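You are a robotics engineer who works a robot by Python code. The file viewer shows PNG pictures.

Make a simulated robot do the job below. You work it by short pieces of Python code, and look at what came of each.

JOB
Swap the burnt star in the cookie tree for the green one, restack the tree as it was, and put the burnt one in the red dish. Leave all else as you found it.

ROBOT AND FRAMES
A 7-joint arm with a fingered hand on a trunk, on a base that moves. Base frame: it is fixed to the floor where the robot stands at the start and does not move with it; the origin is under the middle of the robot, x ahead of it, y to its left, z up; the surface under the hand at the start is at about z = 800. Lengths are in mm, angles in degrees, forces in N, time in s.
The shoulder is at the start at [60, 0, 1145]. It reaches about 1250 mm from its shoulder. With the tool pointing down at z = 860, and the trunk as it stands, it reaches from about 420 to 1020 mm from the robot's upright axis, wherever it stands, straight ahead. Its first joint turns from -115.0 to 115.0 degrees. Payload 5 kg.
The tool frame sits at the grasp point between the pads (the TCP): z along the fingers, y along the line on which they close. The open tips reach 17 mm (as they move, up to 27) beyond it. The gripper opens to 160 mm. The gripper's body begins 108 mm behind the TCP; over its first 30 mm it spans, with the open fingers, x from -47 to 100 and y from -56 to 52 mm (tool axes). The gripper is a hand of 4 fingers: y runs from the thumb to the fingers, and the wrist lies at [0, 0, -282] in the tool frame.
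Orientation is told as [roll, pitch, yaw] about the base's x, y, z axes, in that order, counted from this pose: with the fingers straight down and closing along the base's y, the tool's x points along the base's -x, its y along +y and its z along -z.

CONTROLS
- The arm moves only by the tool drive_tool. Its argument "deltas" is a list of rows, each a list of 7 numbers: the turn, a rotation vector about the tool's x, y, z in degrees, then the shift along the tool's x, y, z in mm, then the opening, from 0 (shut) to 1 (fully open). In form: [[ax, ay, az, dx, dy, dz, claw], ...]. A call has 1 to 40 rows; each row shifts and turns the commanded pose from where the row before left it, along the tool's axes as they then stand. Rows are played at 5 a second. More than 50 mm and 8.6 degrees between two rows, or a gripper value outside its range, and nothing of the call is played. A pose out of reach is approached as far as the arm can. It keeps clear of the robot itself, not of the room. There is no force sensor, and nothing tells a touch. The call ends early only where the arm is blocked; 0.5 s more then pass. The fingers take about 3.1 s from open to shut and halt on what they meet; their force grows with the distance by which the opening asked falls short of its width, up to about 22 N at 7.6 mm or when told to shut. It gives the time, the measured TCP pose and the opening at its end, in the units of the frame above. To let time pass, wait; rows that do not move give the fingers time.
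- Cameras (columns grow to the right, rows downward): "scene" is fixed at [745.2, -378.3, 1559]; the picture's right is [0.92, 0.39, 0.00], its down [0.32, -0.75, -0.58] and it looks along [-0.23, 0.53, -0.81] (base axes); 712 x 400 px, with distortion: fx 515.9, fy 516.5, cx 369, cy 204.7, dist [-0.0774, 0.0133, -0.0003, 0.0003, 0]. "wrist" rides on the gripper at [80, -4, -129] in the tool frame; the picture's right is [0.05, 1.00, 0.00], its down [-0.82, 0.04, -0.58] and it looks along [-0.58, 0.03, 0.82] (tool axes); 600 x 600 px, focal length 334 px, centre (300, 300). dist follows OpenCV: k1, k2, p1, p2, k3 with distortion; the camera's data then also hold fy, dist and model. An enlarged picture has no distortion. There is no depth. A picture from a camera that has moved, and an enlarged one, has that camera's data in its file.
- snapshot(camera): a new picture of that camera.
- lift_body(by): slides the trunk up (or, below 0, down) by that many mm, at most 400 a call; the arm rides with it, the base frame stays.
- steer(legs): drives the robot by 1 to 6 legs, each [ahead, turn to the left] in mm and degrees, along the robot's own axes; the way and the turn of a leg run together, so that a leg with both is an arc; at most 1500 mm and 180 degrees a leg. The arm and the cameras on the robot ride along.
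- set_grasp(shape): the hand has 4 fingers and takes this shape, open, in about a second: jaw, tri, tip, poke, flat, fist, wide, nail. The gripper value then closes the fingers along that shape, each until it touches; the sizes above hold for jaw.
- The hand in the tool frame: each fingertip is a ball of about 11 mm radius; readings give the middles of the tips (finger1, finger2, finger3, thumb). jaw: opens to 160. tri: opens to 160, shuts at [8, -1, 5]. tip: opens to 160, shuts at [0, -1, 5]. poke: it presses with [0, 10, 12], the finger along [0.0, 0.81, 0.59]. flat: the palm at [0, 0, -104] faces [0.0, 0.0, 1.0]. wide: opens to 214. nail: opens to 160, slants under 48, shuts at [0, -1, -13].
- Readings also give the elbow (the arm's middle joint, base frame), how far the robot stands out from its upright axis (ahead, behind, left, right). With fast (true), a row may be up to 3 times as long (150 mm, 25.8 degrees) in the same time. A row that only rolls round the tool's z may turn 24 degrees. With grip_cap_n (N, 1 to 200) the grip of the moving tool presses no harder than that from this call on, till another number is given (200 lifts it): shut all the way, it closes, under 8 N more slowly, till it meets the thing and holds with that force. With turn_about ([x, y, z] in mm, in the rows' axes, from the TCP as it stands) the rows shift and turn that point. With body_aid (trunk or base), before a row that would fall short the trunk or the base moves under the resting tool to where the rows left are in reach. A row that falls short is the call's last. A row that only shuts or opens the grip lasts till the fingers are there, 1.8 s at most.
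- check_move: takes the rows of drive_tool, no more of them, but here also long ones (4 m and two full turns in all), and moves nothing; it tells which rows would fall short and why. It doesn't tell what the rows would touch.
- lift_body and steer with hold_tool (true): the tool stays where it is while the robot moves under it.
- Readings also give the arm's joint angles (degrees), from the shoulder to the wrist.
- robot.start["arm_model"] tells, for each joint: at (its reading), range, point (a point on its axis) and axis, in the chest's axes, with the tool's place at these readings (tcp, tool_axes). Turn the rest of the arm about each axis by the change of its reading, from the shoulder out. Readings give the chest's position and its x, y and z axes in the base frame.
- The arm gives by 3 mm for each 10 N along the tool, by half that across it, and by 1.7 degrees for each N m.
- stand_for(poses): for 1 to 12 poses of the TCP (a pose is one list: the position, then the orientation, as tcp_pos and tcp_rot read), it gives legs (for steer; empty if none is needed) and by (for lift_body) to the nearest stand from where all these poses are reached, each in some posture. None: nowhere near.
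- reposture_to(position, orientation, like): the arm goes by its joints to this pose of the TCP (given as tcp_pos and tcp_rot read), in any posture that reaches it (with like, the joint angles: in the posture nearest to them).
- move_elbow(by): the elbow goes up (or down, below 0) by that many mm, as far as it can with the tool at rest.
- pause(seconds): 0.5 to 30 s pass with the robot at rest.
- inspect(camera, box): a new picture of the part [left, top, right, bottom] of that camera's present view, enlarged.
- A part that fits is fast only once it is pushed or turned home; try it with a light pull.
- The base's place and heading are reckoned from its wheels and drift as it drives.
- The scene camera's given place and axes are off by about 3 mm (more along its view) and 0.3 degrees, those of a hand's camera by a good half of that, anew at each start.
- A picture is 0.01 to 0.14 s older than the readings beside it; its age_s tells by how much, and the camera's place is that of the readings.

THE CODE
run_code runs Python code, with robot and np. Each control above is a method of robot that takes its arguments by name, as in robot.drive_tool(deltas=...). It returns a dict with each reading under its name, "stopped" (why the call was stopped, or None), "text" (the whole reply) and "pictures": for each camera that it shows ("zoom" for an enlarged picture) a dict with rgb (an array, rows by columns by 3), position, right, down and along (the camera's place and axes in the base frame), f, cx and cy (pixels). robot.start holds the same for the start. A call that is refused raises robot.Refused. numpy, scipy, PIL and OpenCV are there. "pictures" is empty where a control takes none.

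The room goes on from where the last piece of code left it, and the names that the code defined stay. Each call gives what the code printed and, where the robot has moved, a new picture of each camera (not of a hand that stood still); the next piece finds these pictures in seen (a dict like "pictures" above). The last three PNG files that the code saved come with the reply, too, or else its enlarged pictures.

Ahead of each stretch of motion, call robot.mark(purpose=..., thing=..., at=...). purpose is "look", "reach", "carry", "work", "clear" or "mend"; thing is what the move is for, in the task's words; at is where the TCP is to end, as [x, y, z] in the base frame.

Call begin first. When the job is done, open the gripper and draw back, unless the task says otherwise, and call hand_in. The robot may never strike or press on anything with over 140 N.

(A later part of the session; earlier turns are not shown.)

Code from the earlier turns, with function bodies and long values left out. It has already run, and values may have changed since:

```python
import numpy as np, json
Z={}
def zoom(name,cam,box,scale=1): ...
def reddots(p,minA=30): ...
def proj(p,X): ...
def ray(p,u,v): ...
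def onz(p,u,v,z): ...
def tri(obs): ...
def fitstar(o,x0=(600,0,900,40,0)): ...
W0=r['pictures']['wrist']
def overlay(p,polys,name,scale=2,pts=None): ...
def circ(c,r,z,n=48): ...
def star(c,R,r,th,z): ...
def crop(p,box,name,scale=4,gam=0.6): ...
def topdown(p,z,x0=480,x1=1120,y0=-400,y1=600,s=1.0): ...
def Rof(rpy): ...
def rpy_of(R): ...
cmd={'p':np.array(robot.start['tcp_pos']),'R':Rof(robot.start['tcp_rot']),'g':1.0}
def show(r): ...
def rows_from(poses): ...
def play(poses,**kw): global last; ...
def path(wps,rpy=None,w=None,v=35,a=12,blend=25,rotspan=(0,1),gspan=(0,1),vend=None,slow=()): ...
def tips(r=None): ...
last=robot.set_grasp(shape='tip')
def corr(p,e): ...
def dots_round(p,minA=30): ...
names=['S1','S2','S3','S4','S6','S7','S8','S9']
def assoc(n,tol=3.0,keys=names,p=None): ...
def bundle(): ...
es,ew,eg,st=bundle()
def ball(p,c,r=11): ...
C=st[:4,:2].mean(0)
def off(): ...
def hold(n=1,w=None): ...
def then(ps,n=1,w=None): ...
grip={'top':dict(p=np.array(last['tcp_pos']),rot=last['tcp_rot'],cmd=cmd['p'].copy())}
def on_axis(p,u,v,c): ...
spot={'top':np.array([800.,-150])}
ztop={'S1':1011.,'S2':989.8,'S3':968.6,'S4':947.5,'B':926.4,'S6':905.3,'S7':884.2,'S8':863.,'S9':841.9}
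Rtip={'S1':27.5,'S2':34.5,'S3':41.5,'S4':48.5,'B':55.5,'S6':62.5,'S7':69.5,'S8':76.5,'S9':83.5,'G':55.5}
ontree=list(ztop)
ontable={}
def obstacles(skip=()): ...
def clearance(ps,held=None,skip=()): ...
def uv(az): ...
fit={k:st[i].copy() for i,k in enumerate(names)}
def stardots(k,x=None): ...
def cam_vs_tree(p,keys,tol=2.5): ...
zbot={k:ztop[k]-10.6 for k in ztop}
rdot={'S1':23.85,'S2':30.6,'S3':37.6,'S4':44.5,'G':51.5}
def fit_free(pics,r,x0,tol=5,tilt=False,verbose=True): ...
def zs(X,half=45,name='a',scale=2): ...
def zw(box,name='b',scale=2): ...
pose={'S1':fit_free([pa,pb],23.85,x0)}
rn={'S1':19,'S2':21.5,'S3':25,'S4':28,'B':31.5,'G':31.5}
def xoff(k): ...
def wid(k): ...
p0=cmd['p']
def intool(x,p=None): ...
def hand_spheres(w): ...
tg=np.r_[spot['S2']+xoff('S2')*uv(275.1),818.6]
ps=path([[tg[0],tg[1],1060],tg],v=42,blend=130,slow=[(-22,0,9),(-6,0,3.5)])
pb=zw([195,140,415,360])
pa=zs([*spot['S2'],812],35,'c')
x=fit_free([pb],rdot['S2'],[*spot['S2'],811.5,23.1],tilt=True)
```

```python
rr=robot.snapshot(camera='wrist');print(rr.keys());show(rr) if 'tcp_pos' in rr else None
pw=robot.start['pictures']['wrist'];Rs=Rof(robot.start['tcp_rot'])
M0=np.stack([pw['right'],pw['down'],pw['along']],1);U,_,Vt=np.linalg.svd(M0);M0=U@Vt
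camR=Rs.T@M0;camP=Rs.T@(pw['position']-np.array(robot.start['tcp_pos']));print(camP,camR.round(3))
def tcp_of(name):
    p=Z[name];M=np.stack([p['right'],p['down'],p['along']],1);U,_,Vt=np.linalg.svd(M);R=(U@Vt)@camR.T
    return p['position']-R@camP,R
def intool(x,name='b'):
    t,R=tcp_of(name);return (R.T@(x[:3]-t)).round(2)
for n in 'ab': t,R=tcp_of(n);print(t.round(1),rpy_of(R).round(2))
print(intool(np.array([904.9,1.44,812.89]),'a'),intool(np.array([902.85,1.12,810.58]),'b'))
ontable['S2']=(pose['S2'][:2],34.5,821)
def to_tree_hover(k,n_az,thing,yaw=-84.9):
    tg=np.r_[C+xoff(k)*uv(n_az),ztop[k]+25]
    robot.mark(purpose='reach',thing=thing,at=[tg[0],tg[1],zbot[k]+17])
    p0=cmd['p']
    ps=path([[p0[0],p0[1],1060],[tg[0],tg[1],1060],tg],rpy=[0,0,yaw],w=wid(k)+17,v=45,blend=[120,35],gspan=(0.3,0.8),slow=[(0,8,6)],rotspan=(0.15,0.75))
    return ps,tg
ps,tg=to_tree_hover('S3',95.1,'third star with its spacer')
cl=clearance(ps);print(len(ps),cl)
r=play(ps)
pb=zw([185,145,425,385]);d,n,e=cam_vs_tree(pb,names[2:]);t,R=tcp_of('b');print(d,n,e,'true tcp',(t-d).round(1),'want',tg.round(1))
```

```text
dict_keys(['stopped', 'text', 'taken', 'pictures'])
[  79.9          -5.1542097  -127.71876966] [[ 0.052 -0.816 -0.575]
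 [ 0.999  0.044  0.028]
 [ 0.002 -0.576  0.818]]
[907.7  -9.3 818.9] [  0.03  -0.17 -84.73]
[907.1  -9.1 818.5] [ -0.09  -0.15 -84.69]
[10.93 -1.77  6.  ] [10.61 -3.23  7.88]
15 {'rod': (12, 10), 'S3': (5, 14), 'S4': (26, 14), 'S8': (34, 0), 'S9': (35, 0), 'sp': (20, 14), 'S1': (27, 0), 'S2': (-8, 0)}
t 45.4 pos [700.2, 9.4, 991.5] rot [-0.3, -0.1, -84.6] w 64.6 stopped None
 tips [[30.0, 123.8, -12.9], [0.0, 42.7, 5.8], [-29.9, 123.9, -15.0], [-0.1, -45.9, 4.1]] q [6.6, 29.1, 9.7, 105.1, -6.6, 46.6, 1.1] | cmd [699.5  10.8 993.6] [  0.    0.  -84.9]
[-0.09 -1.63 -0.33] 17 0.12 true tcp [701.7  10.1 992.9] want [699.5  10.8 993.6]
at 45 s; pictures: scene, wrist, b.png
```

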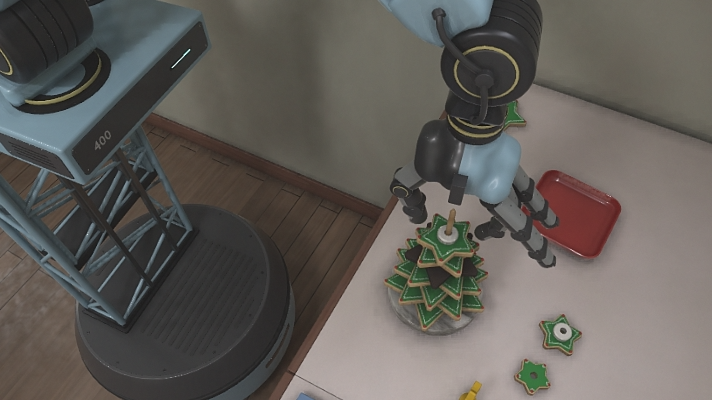

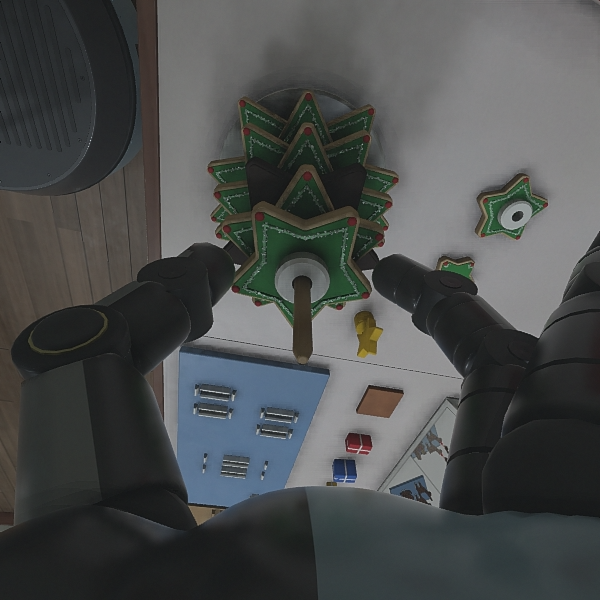

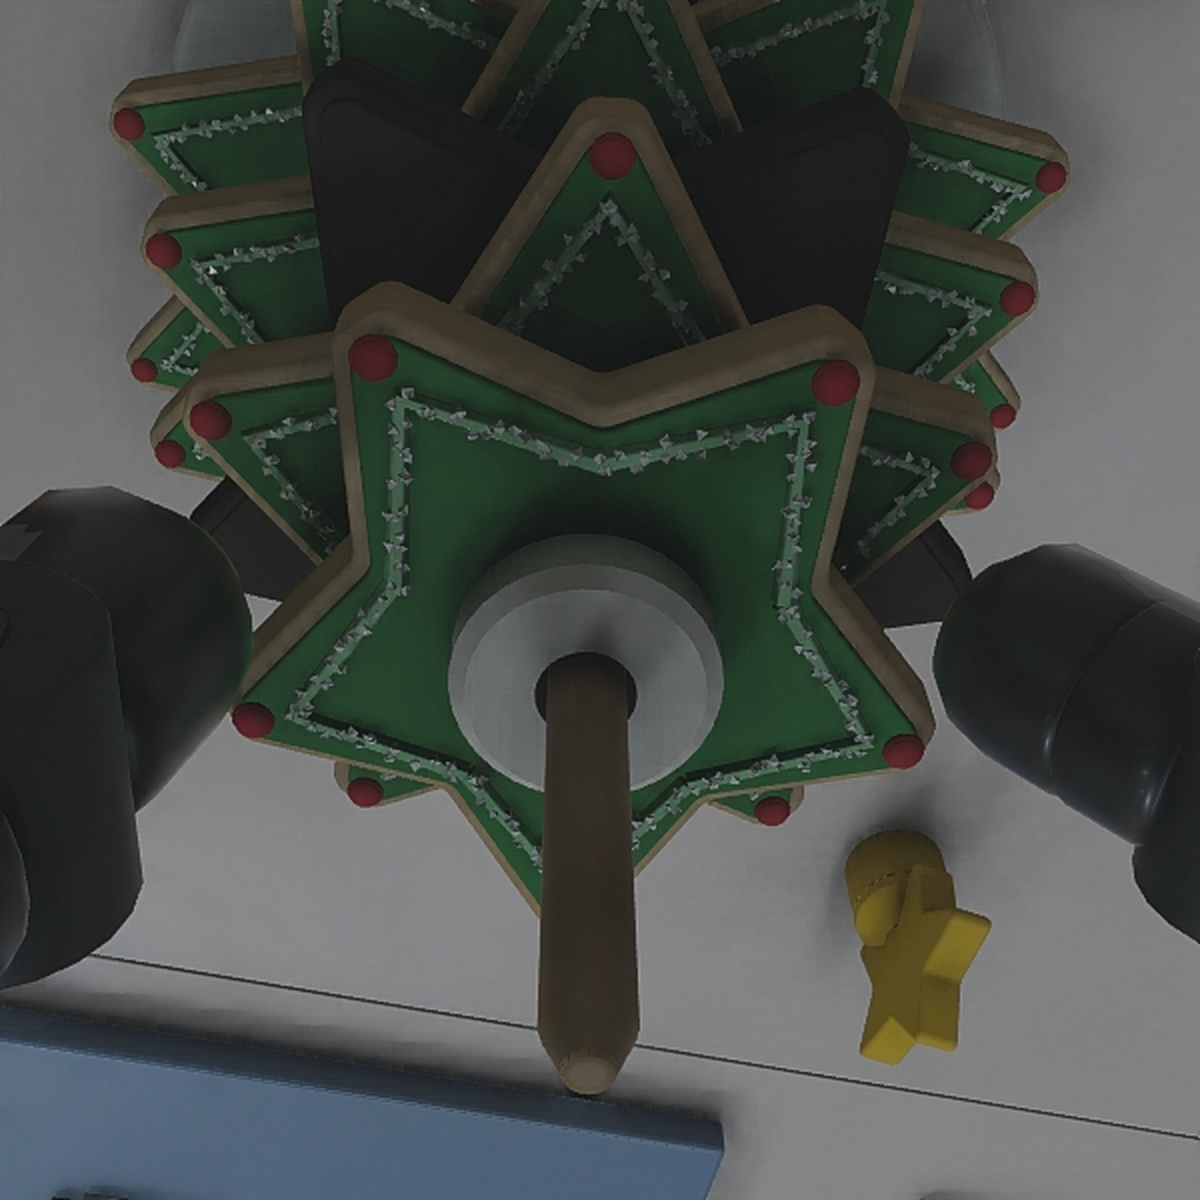

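```python
camP=np.array([80.,-4,-129])
def star_from_tree(k,keys,pb,name='b'):
    d,n,e=cam_vs_tree(pb,keys,3.0);z=fit[k][2] if k in fit else (fit['S4'][2]+fit['S6'][2])/2
    c=intool(np.r_[C,z]+d,name);print('  tree shift',d,n,e,'star in tool',c);return c
def grab_on_tree(k,c,sign,zt=5.3):
    want=np.array([sign*xoff(k),-0.6,zt]);tg=cmd['p']+cmd['R']@(c-want);print('  target',tg.round(1))
    ps=path([tg],w=wid(k)+11,v=10,a=6)
    r=play(then(ps,1,wid(k)-12),grip_cap_n=10)
    grip[k]=dict(p=np.array(last['tcp_pos']),rot=last['tcp_rot'],cmd=cmd['p'].copy())
def held_fit(k,pb,name,guess,az,tilt=True):
    t,R=tcp_of(name);x=fit_free([pb],rdot[k],[*(t+R@np.array(guess)),az],tilt=tilt);c=intool(x,name);print('  in tool',c);return x,c
c=star_from_tree('S3',names[2:],pb)
grab_on_tree('S3',c,-1)
pb=zw([175,165,435,425],'a');x,c=held_fit('S3',pb,'a',[-11.6,-.6,5.3],59.1)
```

```text
tree shift [-0.09 -1.63 -0.33] 17 0.12 star in tool [-10.54  -0.92  22.16]
  target [699.1  11.8 976.7]
t 47.5 pos [698.1, 10.4, 976.2] rot [-0.3, -0.1, -84.6] w 45.4 stopped None
 tips [[29.8, 109.9, -2.7], [-0.2, 32.5, 6.5], [-31.2, 111.9, -4.9], [0.1, -35.9, 3.7]] q [6.3, 30.2, 9.4, 105.7, -6.8, 44.8, 1.4] | cmd [699.1  11.8 976.7] [  0.    0.  -84.9]
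  fit [701.02  -3.08 969.15  59.92   0.61   0.13] n 3 rms 0.01
  in tool [-12.44  -0.63   5.68]
at 47 s; pictures: scene, wrist, a.png
```

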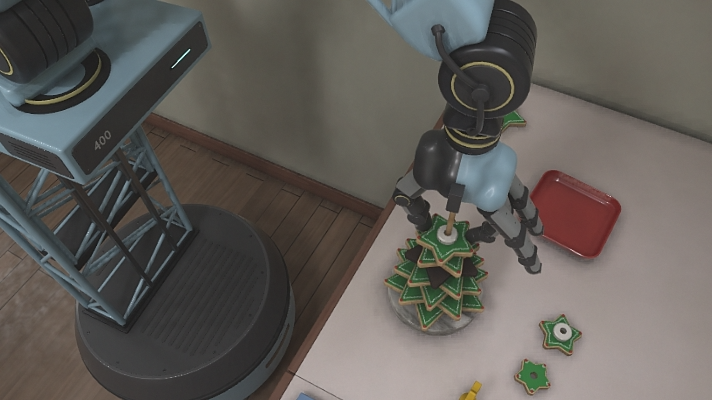

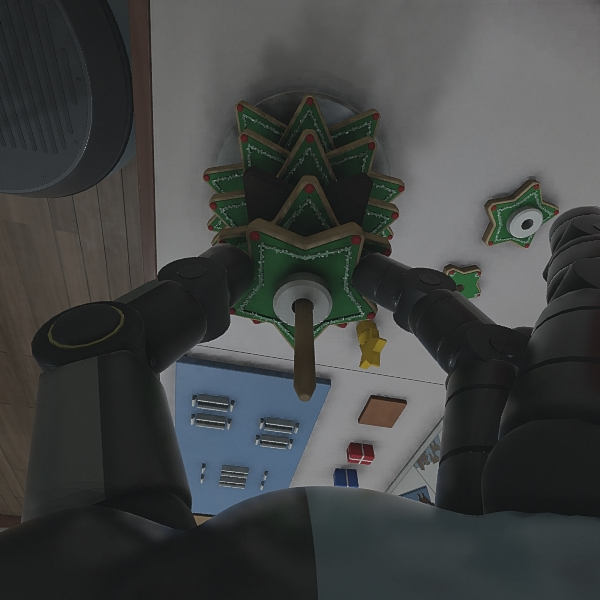

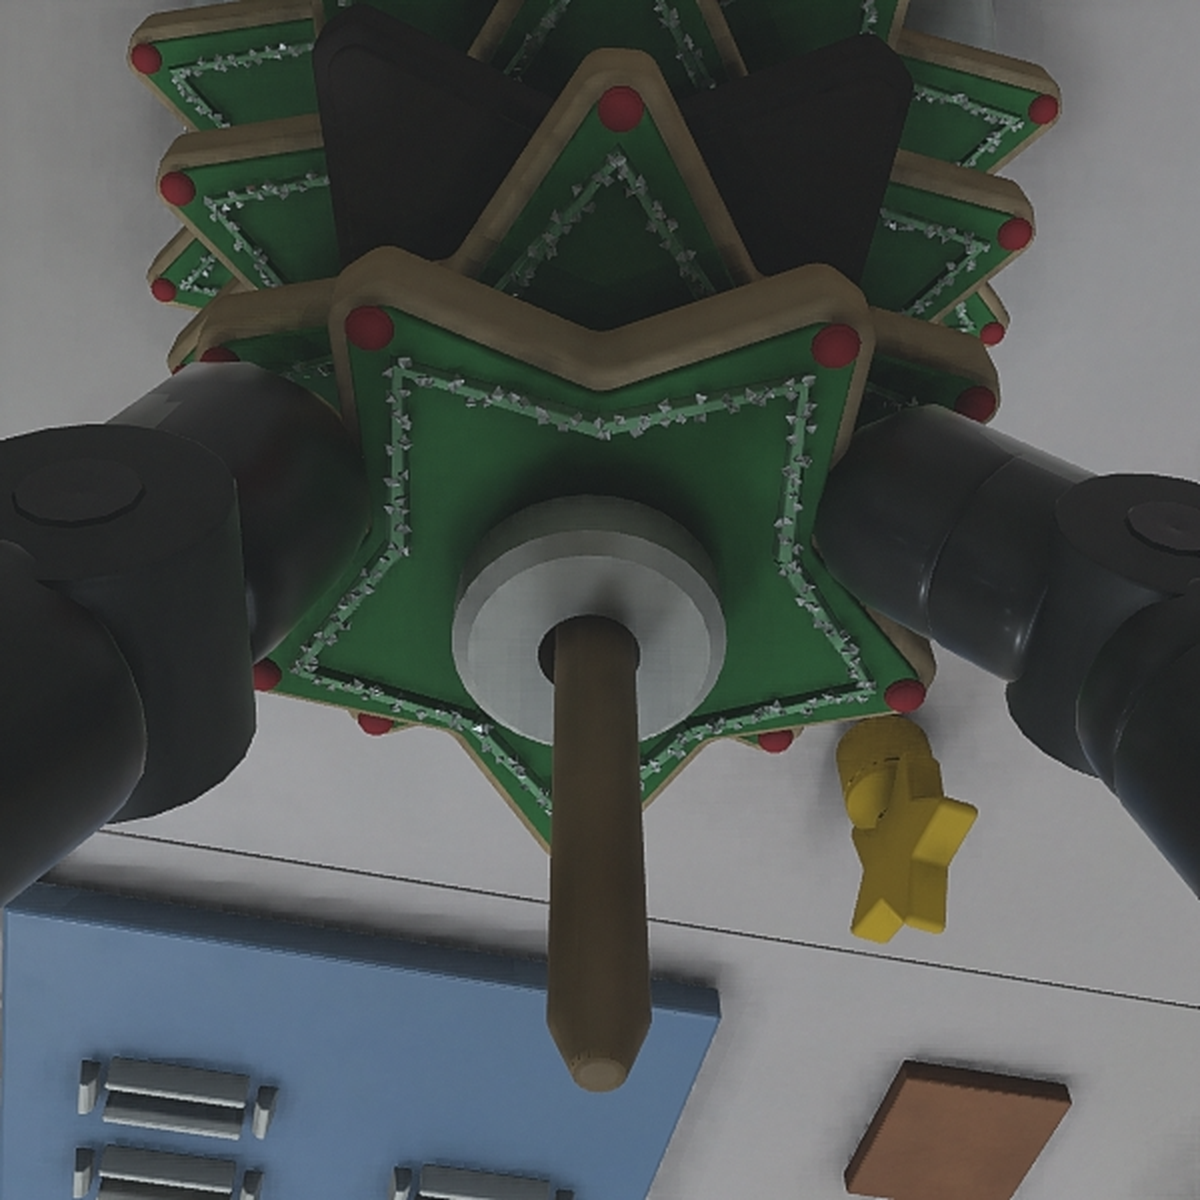

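```python
pd=corr(Z['s_dish'],es);pw0=corr(W0,ew)
rimpx=[(425,108),(340,235),(248,378),(237,420),(255,470),(285,497),(500,610),(712,722),(770,738),(830,722),(858,695),(935,540),(1012,390),(1016,355),(995,312),(950,282),(750,187),(545,90),(495,78),(455,86)]
Wd=zw([395,255,495,355],'junk',1)
for z in (818,822,826):
    P=np.array([onz(pd,u/2,v/2,z) for u,v in rimpx]);print(z,proj(corr(robot.start['pictures']['wrist'],ew),P[[3,5,7,8,9]]).round(0).tolist())
rim=np.array([onz(pd,u/2,v/2,822) for u,v in rimpx]);print(rim[:,:2].round(0).tolist())
rimd=np.concatenate([np.linspace(rim[i],rim[(i+1)%len(rim)],6,endpoint=False) for i in range(len(rim))])
def obstacles(skip=()):
    ob=[('rod',C,4,1031.5)]+[('dish',q[:2],2,824) for q in rimd[::2]]
    ob+=[(k,C,Rtip[k],ztop[k]+3) for k in ontree]+[(k,c,r,z) for k,(c,r,z) in ontable.items()]
    return [o for o in ob if o[0] not in skip]
ontree.remove('S3');ztop['sp']=ztop['S4']+7.6
spot['S3']=np.array([862.,86]);tg=np.r_[spot['S3']+xoff('S3')*uv(95.1),819.8]
p0=cmd['p']+[0.4,0,0]
ps=path([[p0[0],p0[1],1064],[tg[0],tg[1],1064],tg],v=40,blend=[12,110],slow=[(0,80,11),(-22,0,9),(-6,0,3.5)])
P=np.array([q for q,_,_ in ps]);print(P.round(0).tolist())
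print(len(ps),clearance(ps[9:],held=([-11.6,0,17],42,46)))
```

```text
818 [[449.0, 270.0], [434.0, 279.0], [404.0, 330.0], [403.0, 336.0], [406.0, 341.0]]
822 [[448.0, 271.0], [433.0, 280.0], [403.0, 331.0], [402.0, 337.0], [405.0, 342.0]]
826 [[447.0, 273.0], [432.0, 281.0], [402.0, 332.0], [401.0, 338.0], [405.0, 343.0]]
[[813.0, 293.0], [802.0, 246.0], [791.0, 195.0], [792.0, 183.0], [799.0, 170.0], [807.0, 166.0], [858.0, 154.0], [907.0, 143.0], [919.0, 144.0], [931.0, 153.0], [936.0, 163.0], [946.0, 211.0], [957.0, 261.0], [957.0, 272.0], [951.0, 283.0], [940.0, 288.0], [891.0, 299.0], [839.0, 310.0], [827.0, 309.0], [819.0, 303.0]]
[[699.0, 12.0, 984.0], [699.0, 12.0, 994.0], [699.0, 12.0, 1005.0], [699.0, 12.0, 1016.0], [699.0, 12.0, 1027.0], [699.0, 12.0, 1037.0], [699.0, 12.0, 1048.0], [701.0, 12.0, 1059.0], [716.0, 20.0, 1064.0], [742.0, 34.0, 1064.0], [776.0, 52.0, 1064.0], [810.0, 71.0, 1059.0], [839.0, 86.0, 1039.0], [855.0, 94.0, 1005.0], [861.0, 97.0, 966.0], [861.0, 98.0, 927.0], [861.0, 98.0, 889.0], [861.0, 98.0, 861.0], [861.0, 98.0, 844.0], [861.0, 98.0, 835.0], [861.0, 98.0, 827.0], [861.0, 98.0, 823.0], [861.0, 98.0, 820.0]]
23 {'rod': (16, 0), 'dish': (12, 13), 'S8': (33, 13), 'S9': (32, 13), 'S2': (17, 10)}
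at 47 s; pictures: junk.png
```

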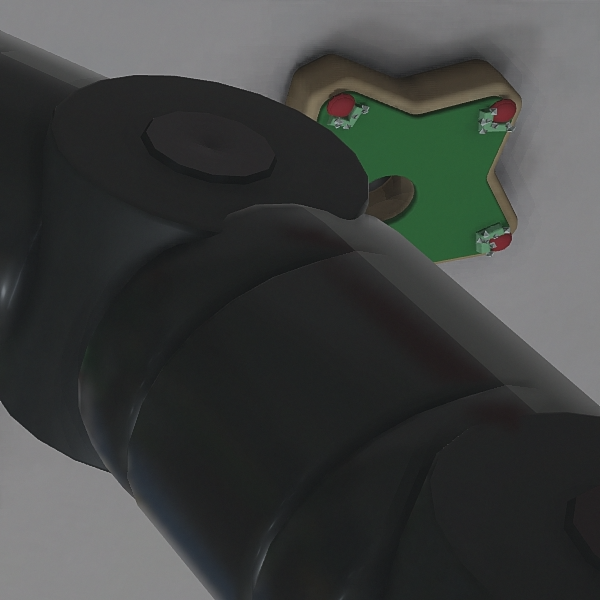

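```python
spot['S3']=np.array([869.,82]);tg=np.r_[spot['S3']+xoff('S3')*uv(95.1),819.8]
robot.mark(purpose='carry',thing='third star with its spacer',at=tg.tolist())
ps=path([[p0[0],p0[1],1064],[tg[0],tg[1],1064],tg],v=40,blend=[12,110],slow=[(0,80,11),(-22,0,9),(-6,0,3.5)])
print(len(ps),clearance(ps[9:],held=([-11.6,0,17],42,46)))
r=play(ps)
pb=zw([175,165,435,425],'a');x,c=held_fit('S3',pb,'a',c,59.1)
```

```text
23 {'rod': (16, 0), 'dish': (20, 13), 'S8': (35, 13), 'S9': (34, 13), 'S2': (11, 13)}
t 52.4 pos [866.2, 93.2, 819.5] rot [-0.3, -0.1, -84.6] w 45.7 stopped None
 tips [[29.8, 94.6, 4.6], [0.2, 32.0, 5.5], [-29.8, 94.2, 5.3], [0.1, -35.9, 3.7]] q [-1.7, 57.6, 8.2, 75.1, -9.4, 48.2, 7.2] | cmd [868.   93.6 819.8] [  0.    0.  -84.9]
  fit [868.72  78.9  811.37  59.86   1.22  -0.25] n 5 rms 0.08
  in tool [-12.57  -0.71   5.95]
at 52 s; pictures: scene, wrist, a.png
```

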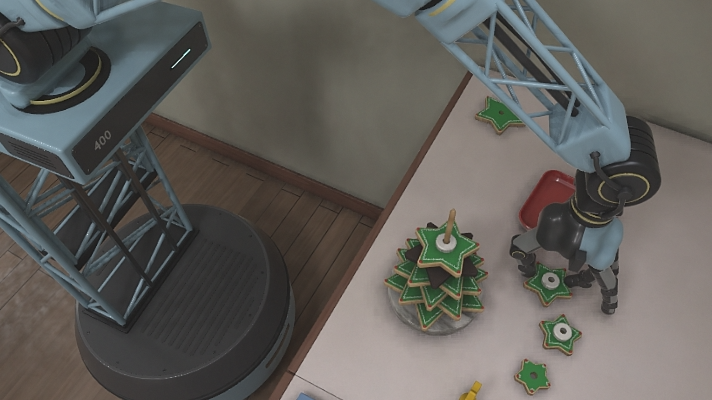

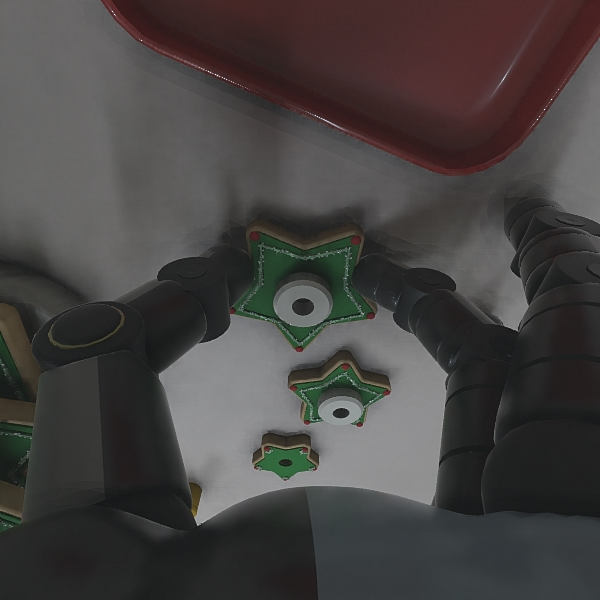

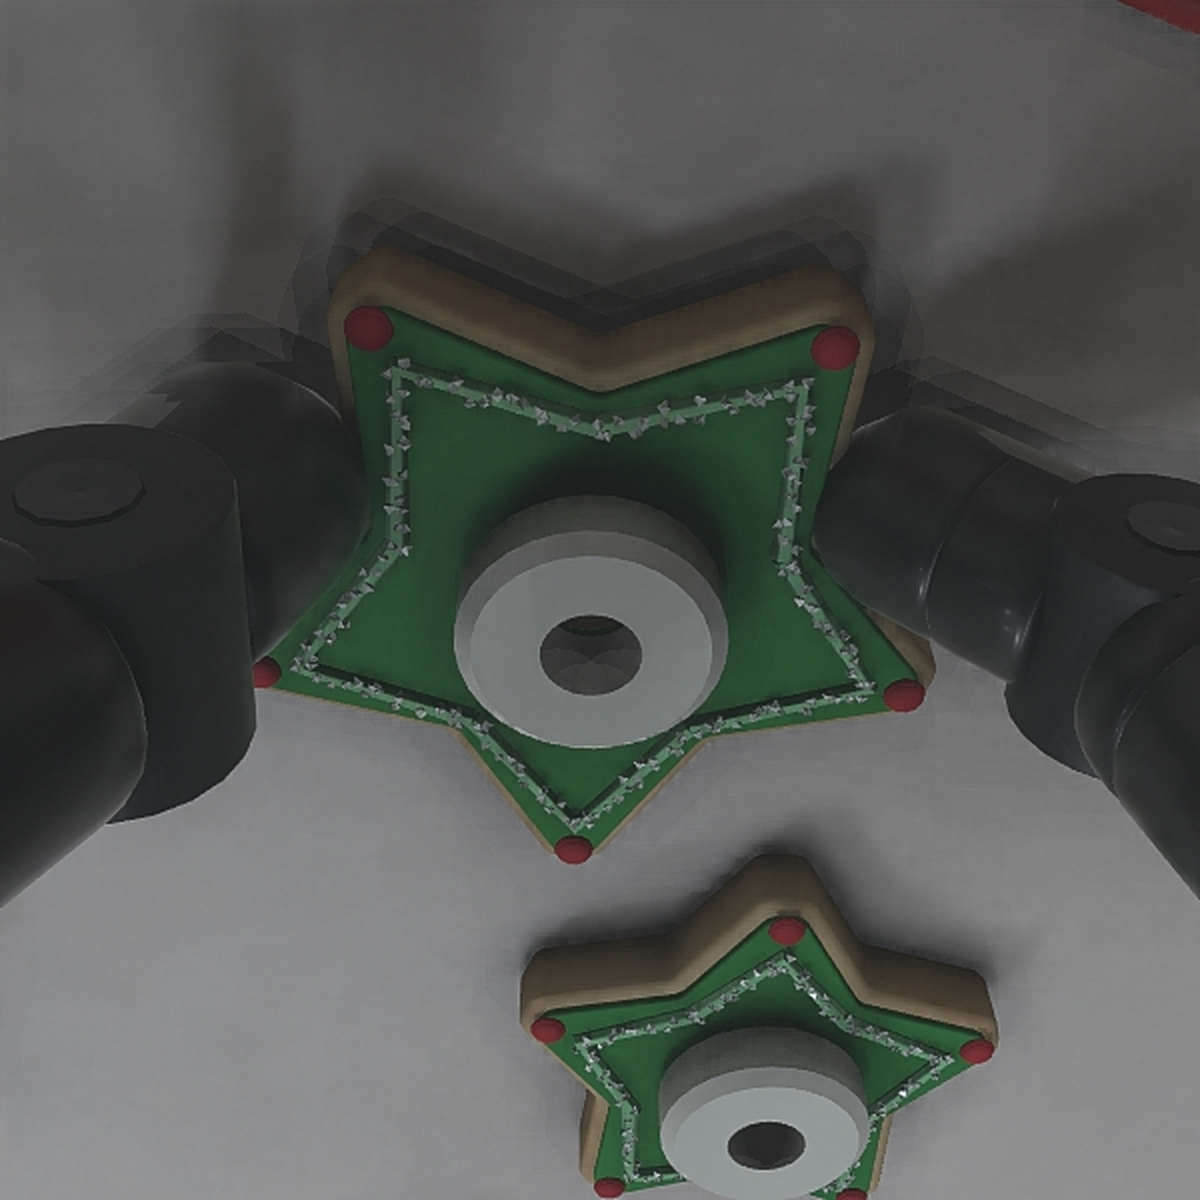

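```python
Z['w_dish']=robot.snapshot(camera='wrist')['pictures']['wrist']
robot.mark(purpose='clear',thing='third star with its spacer',at=[868,93.6,860])
r=play(hold(1,60))
pb=zw([175,165,435,425],'a');pa=zs([*spot['S3'],812],35,'c')
x,c=held_fit('S3',pb,'a',[-12.5,-.6,8],59.8)
pose['S3']=fit_free([pa,pb],rdot['S3'],[*spot['S3'],811.5,59.8]);ontable['S3']=(pose['S3'][:2],41.5,821)
ps,tg=to_tree_hover('S4',275.1,'fourth star with its spacer')
cl=clearance(ps);print(len(ps),cl)
r=play(ps)
pb=zw([175,100,435,360]);c=star_from_tree('S4',names[3:],pb)
```

```text
t 53.9 pos [865.7, 93.1, 819.8] rot [-0.2, -0.1, -84.6] w 62.7 stopped None
 tips [[29.5, 119.8, -9.9], [0.3, 43.0, 5.8], [-30.0, 122.4, -13.4], [0.3, -43.3, 3.9]] q [-1.7, 57.5, 8.2, 75.2, -9.4, 48.0, 7.2] | cmd [868.   93.6 819.8] [  0.    0.  -84.9]
  fit [867.01  77.93 809.26  59.71  -0.19  -0.18] n 5 rms 0.01
  in tool [-12.41  -1.     7.89]
  fit [867.22  79.33 811.94  59.78] n 10 rms 0.24
15 {'rod': (19, 9), 'dish': (20, 1), 'S4': (5, 14), 'B': (26, 14), 'S7': (36, 0), 'S8': (30, 0), 'S9': (32, 0), 'sp': (23, 14), 'S3': (-11, 0)}
t 57.4 pos [699.5, -15.7, 971.3] rot [-0.3, -0.1, -84.6] w 70.2 stopped None
 tips [[29.1, 123.4, -13.9], [0.3, 45.5, 6.5], [-30.5, 124.0, -14.0], [0.0, -47.5, 3.7]] q [8.5, 30.7, 9.4, 105.4, -7.0, 44.6, -0.7] | cmd [701.7 -13.3 972.5] [  0.    0.  -84.9]
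  tree shift [-1.23 -0.88 -0.07] 11 0.45 star in tool [13.69  0.33 22.61]
at 57 s; pictures: scene, wrist, a.png, c.png, b.png
```

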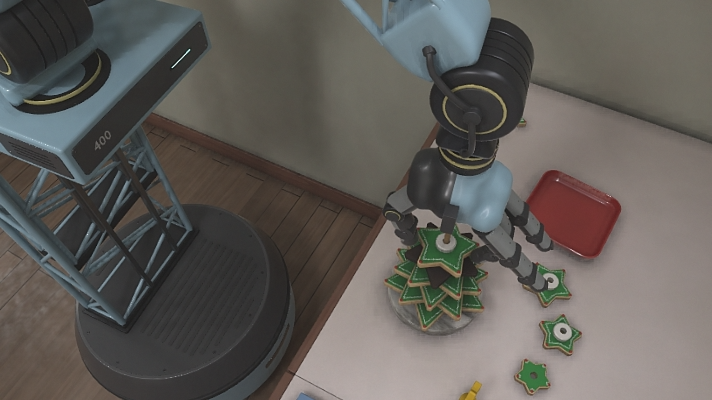

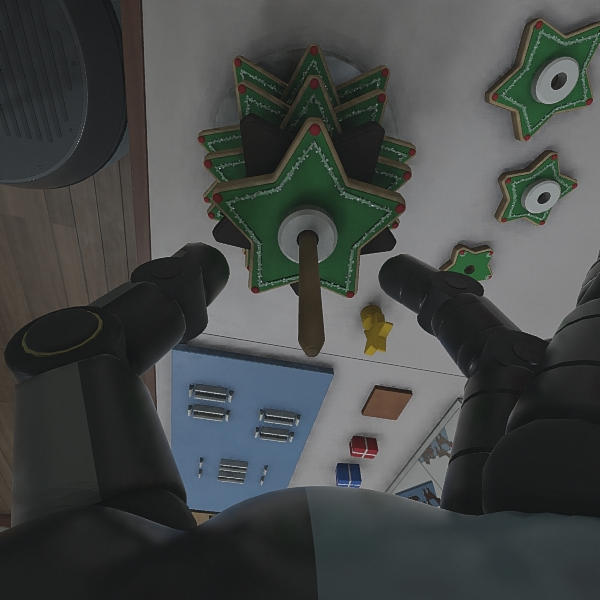

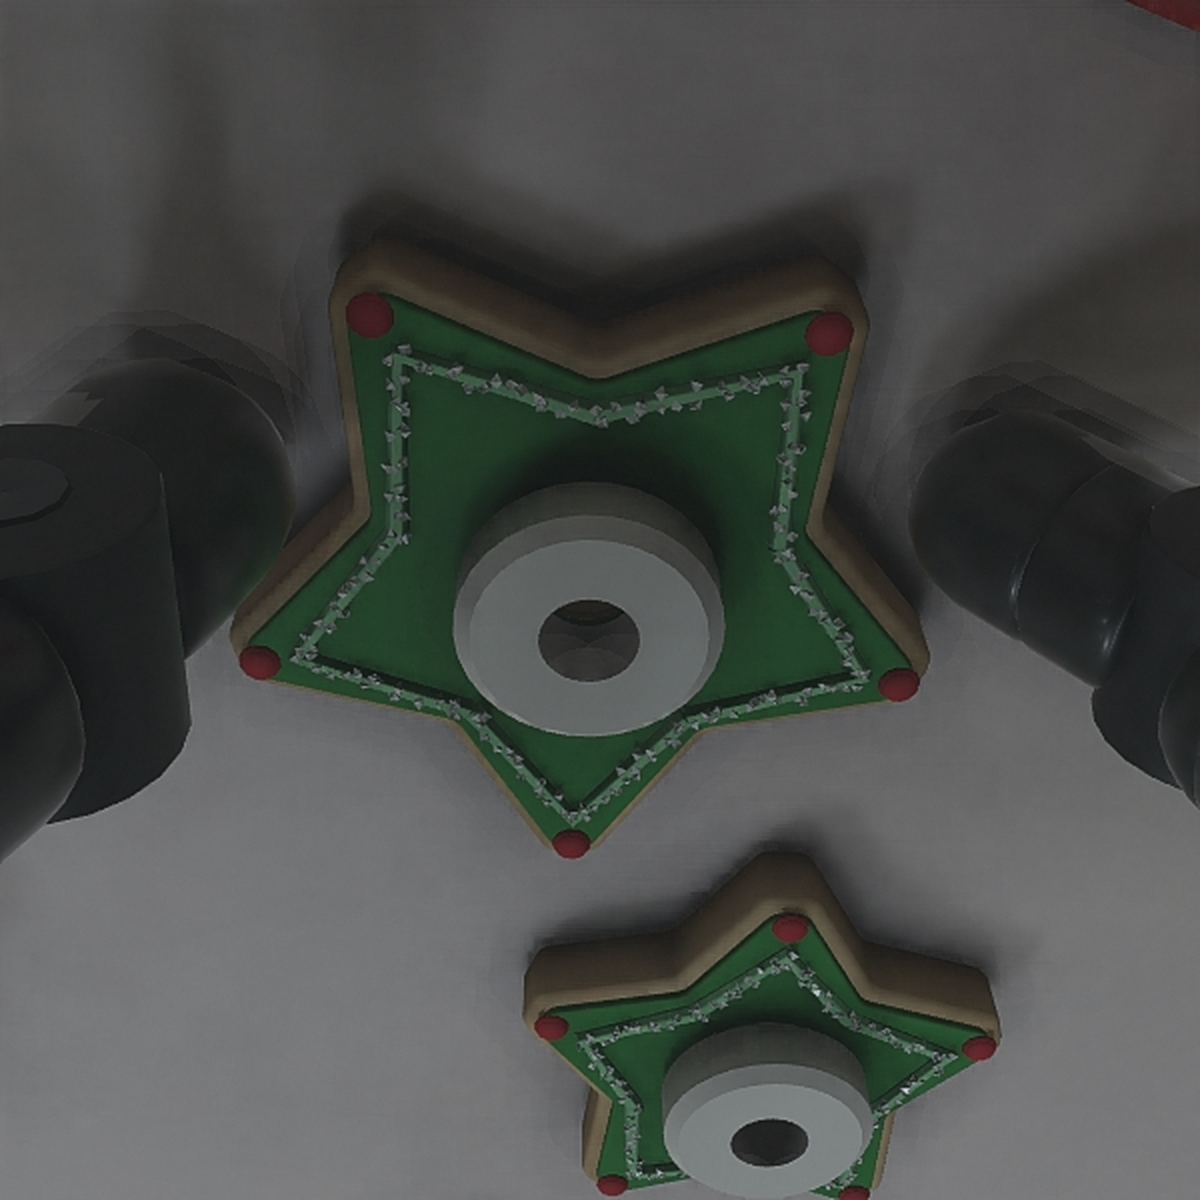

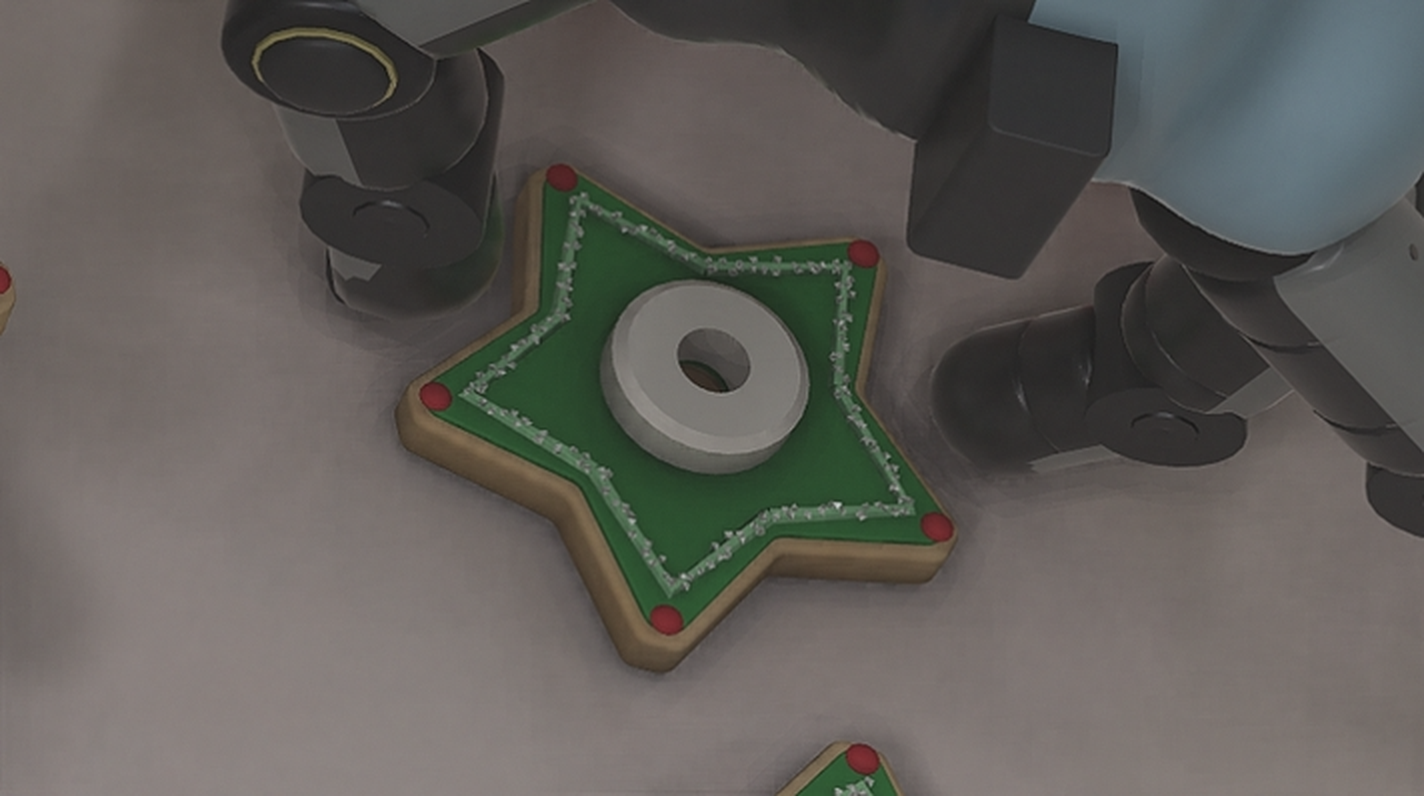

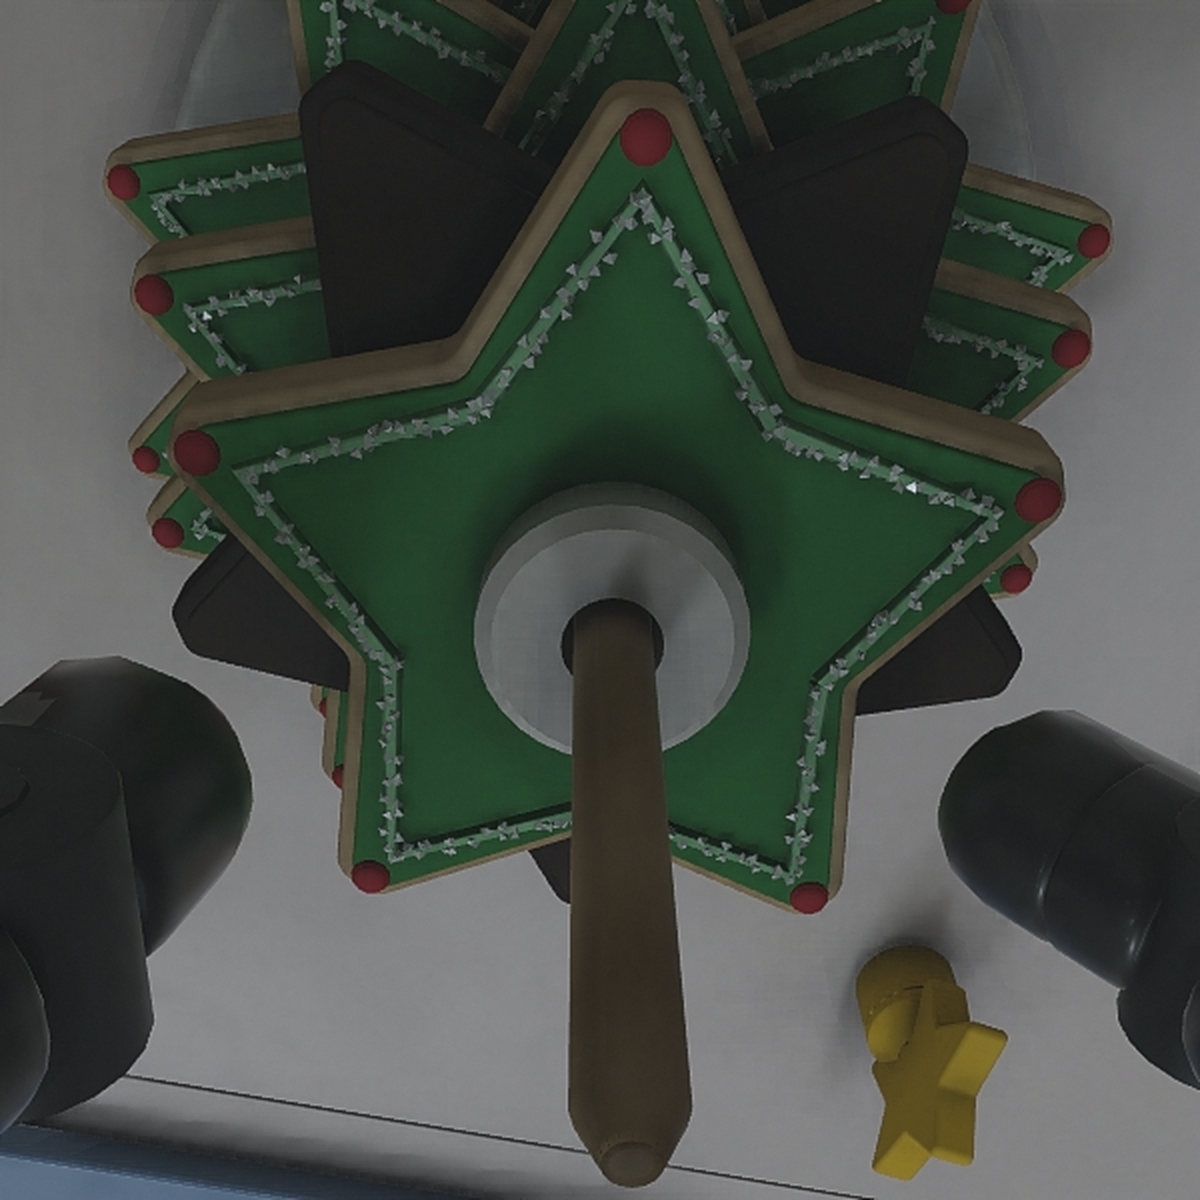

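```python
x,c=held_fit('S4',pb,'b',c,23.1)
grab_on_tree('S4',c,+1,zt=5.6)
pb=zw([165,110,445,390],'a');x,c=held_fit('S4',pb,'a',[12.5,-.6,5.6],23.1)
ontree.remove('S4');ztop['sp']=ztop['B']+7.6
spot['S4']=np.array([690.,190]);yawS4=-22
Q=Rof([0,0,yawS4]);tg=np.r_[spot['S4']-(Q@c)[:2],819.6]
p0=cmd['p']
ps=path([[p0[0],p0[1],1064],[tg[0],tg[1],1064],tg],rpy=[0,0,yawS4],v=40,blend=[12,110],slow=[(0,100,12),(-22,0,9),(-6,0,3.5)],rotspan=(0.23,0.8))
print(len(ps),clearance(ps[10:],held=([12.5,0,17],49,52)))
print([(q.round(0).tolist(),round(rpy_of(Q)[2])) for q,Q,_ in ps])
```

```text
fit [699.37  -1.71 948.46  23.01   0.03   0.11] n 5 rms 0.02
  in tool [13.68  0.36 22.58]
  target [702.5 -12.1 955.5]
t 59.6 pos [702.0, -13.7, 955.5] rot [-0.3, -0.1, -84.6] w 51.4 stopped None
 tips [[30.5, 111.1, -5.4], [-0.1, 36.3, 6.1], [-30.0, 109.1, -2.0], [-0.1, -39.4, 4.6]] q [8.2, 32.1, 9.1, 105.7, -7.2, 43.0, -0.4] | cmd [702.5 -12.1 955.5] [  0.    0.  -84.9]
  fit [700.53  -0.32 948.86  22.83   0.09  -0.02] n 5 rms 0.05
  in tool [13.03 -1.15  4.99]
25 {'rod': (16, 0), 'dish': (22, 14), 'S6': (39, 9), 'S7': (32, 11), 'S8': (25, 14), 'S9': (26, 14)}
[([703.0, -12.0, 963.0], -85), ([703.0, -12.0, 975.0], -85), ([703.0, -12.0, 987.0], -85), ([703.0, -12.0, 999.0], -85), ([703.0, -12.0, 1011.0], -85), ([703.0, -12.0, 1023.0], -85), ([703.0, -12.0, 1035.0], -85), ([703.0, -12.0, 1047.0], -85), ([703.0, -11.0, 1059.0], -85), ([703.0, 9.0, 1064.0], -84), ([703.0, 43.0, 1064.0], -79), ([703.0, 79.0, 1064.0], -71), ([703.0, 111.0, 1062.0], -63), ([703.0, 139.0, 1053.0], -55), ([703.0, 162.0, 1035.0], -47), ([703.0, 178.0, 1008.0], -39), ([703.0, 185.0, 974.0], -31), ([703.0, 186.0, 935.0], -24), ([703.0, 186.0, 895.0], -22), ([703.0, 186.0, 864.0], -22), ([703.0, 186.0, 845.0], -22), ([703.0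, 186.0, 836.0], -22), ([703.0, 186.0, 827.0], -22), ([703.0, 186.0, 823.0], -22), ([703.0, 186.0, 820.0], -22)]
at 60 s; pictures: scene, wrist, a.png
```

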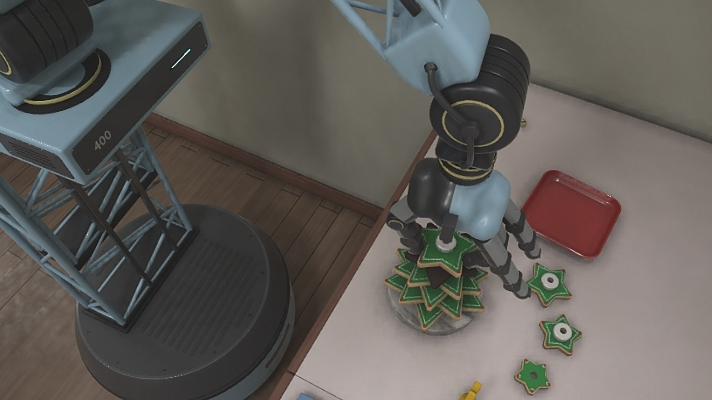

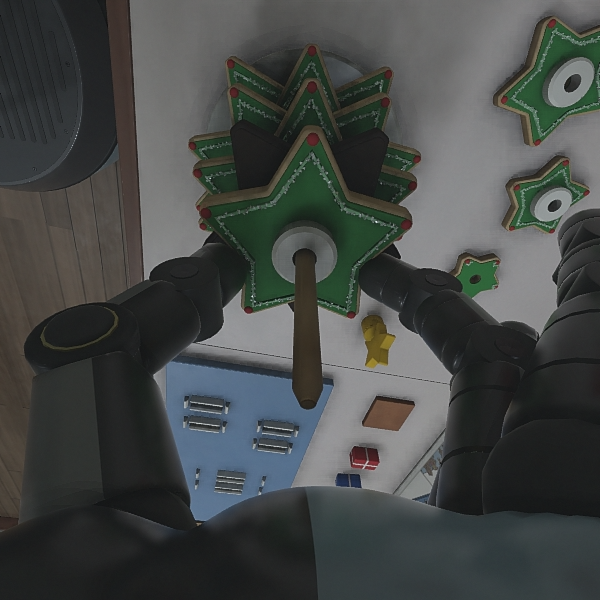

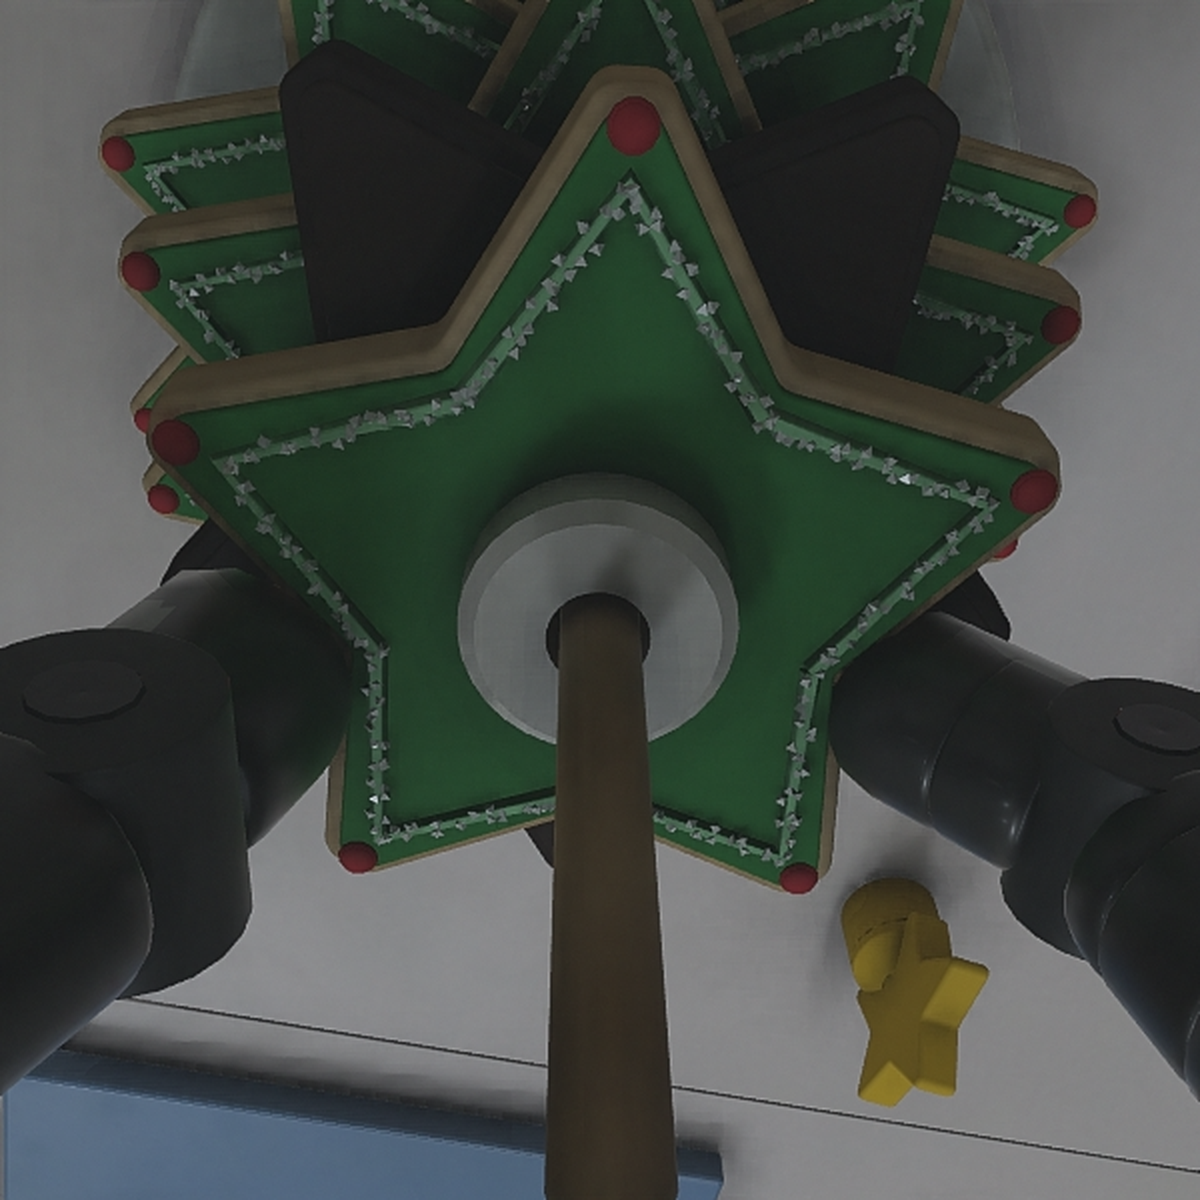

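```python
robot.mark(purpose='carry',thing='fourth star with its spacer',at=tg.tolist())
r=play(ps)
pb=zw([165,110,445,390],'a');x,c=held_fit('S4',pb,'a',c,23.1+62.9)
```

```text
t 64.9 pos [702.5, 186.1, 818.2] rot [-0.1, 0.1, -22.1] w 51.6 stopped None
 tips [[30.0, 95.2, 5.6], [-0.2, 35.8, 6.2], [-29.9, 94.5, 5.2], [-0.1, -39.4, 4.6]] q [-1.9, 46.9, 19.1, 102.3, -24.8, 35.0, -32.0] | cmd [702.5 186.2 819.6] [  0.   0. -22.]
  fit [689.83 187.64 812.54  85.45  -0.28  -1.52] n 5 rms 0.04
  in tool [12.97 -1.33  5.37]
at 65 s; pictures: scene, wrist, a.png
```

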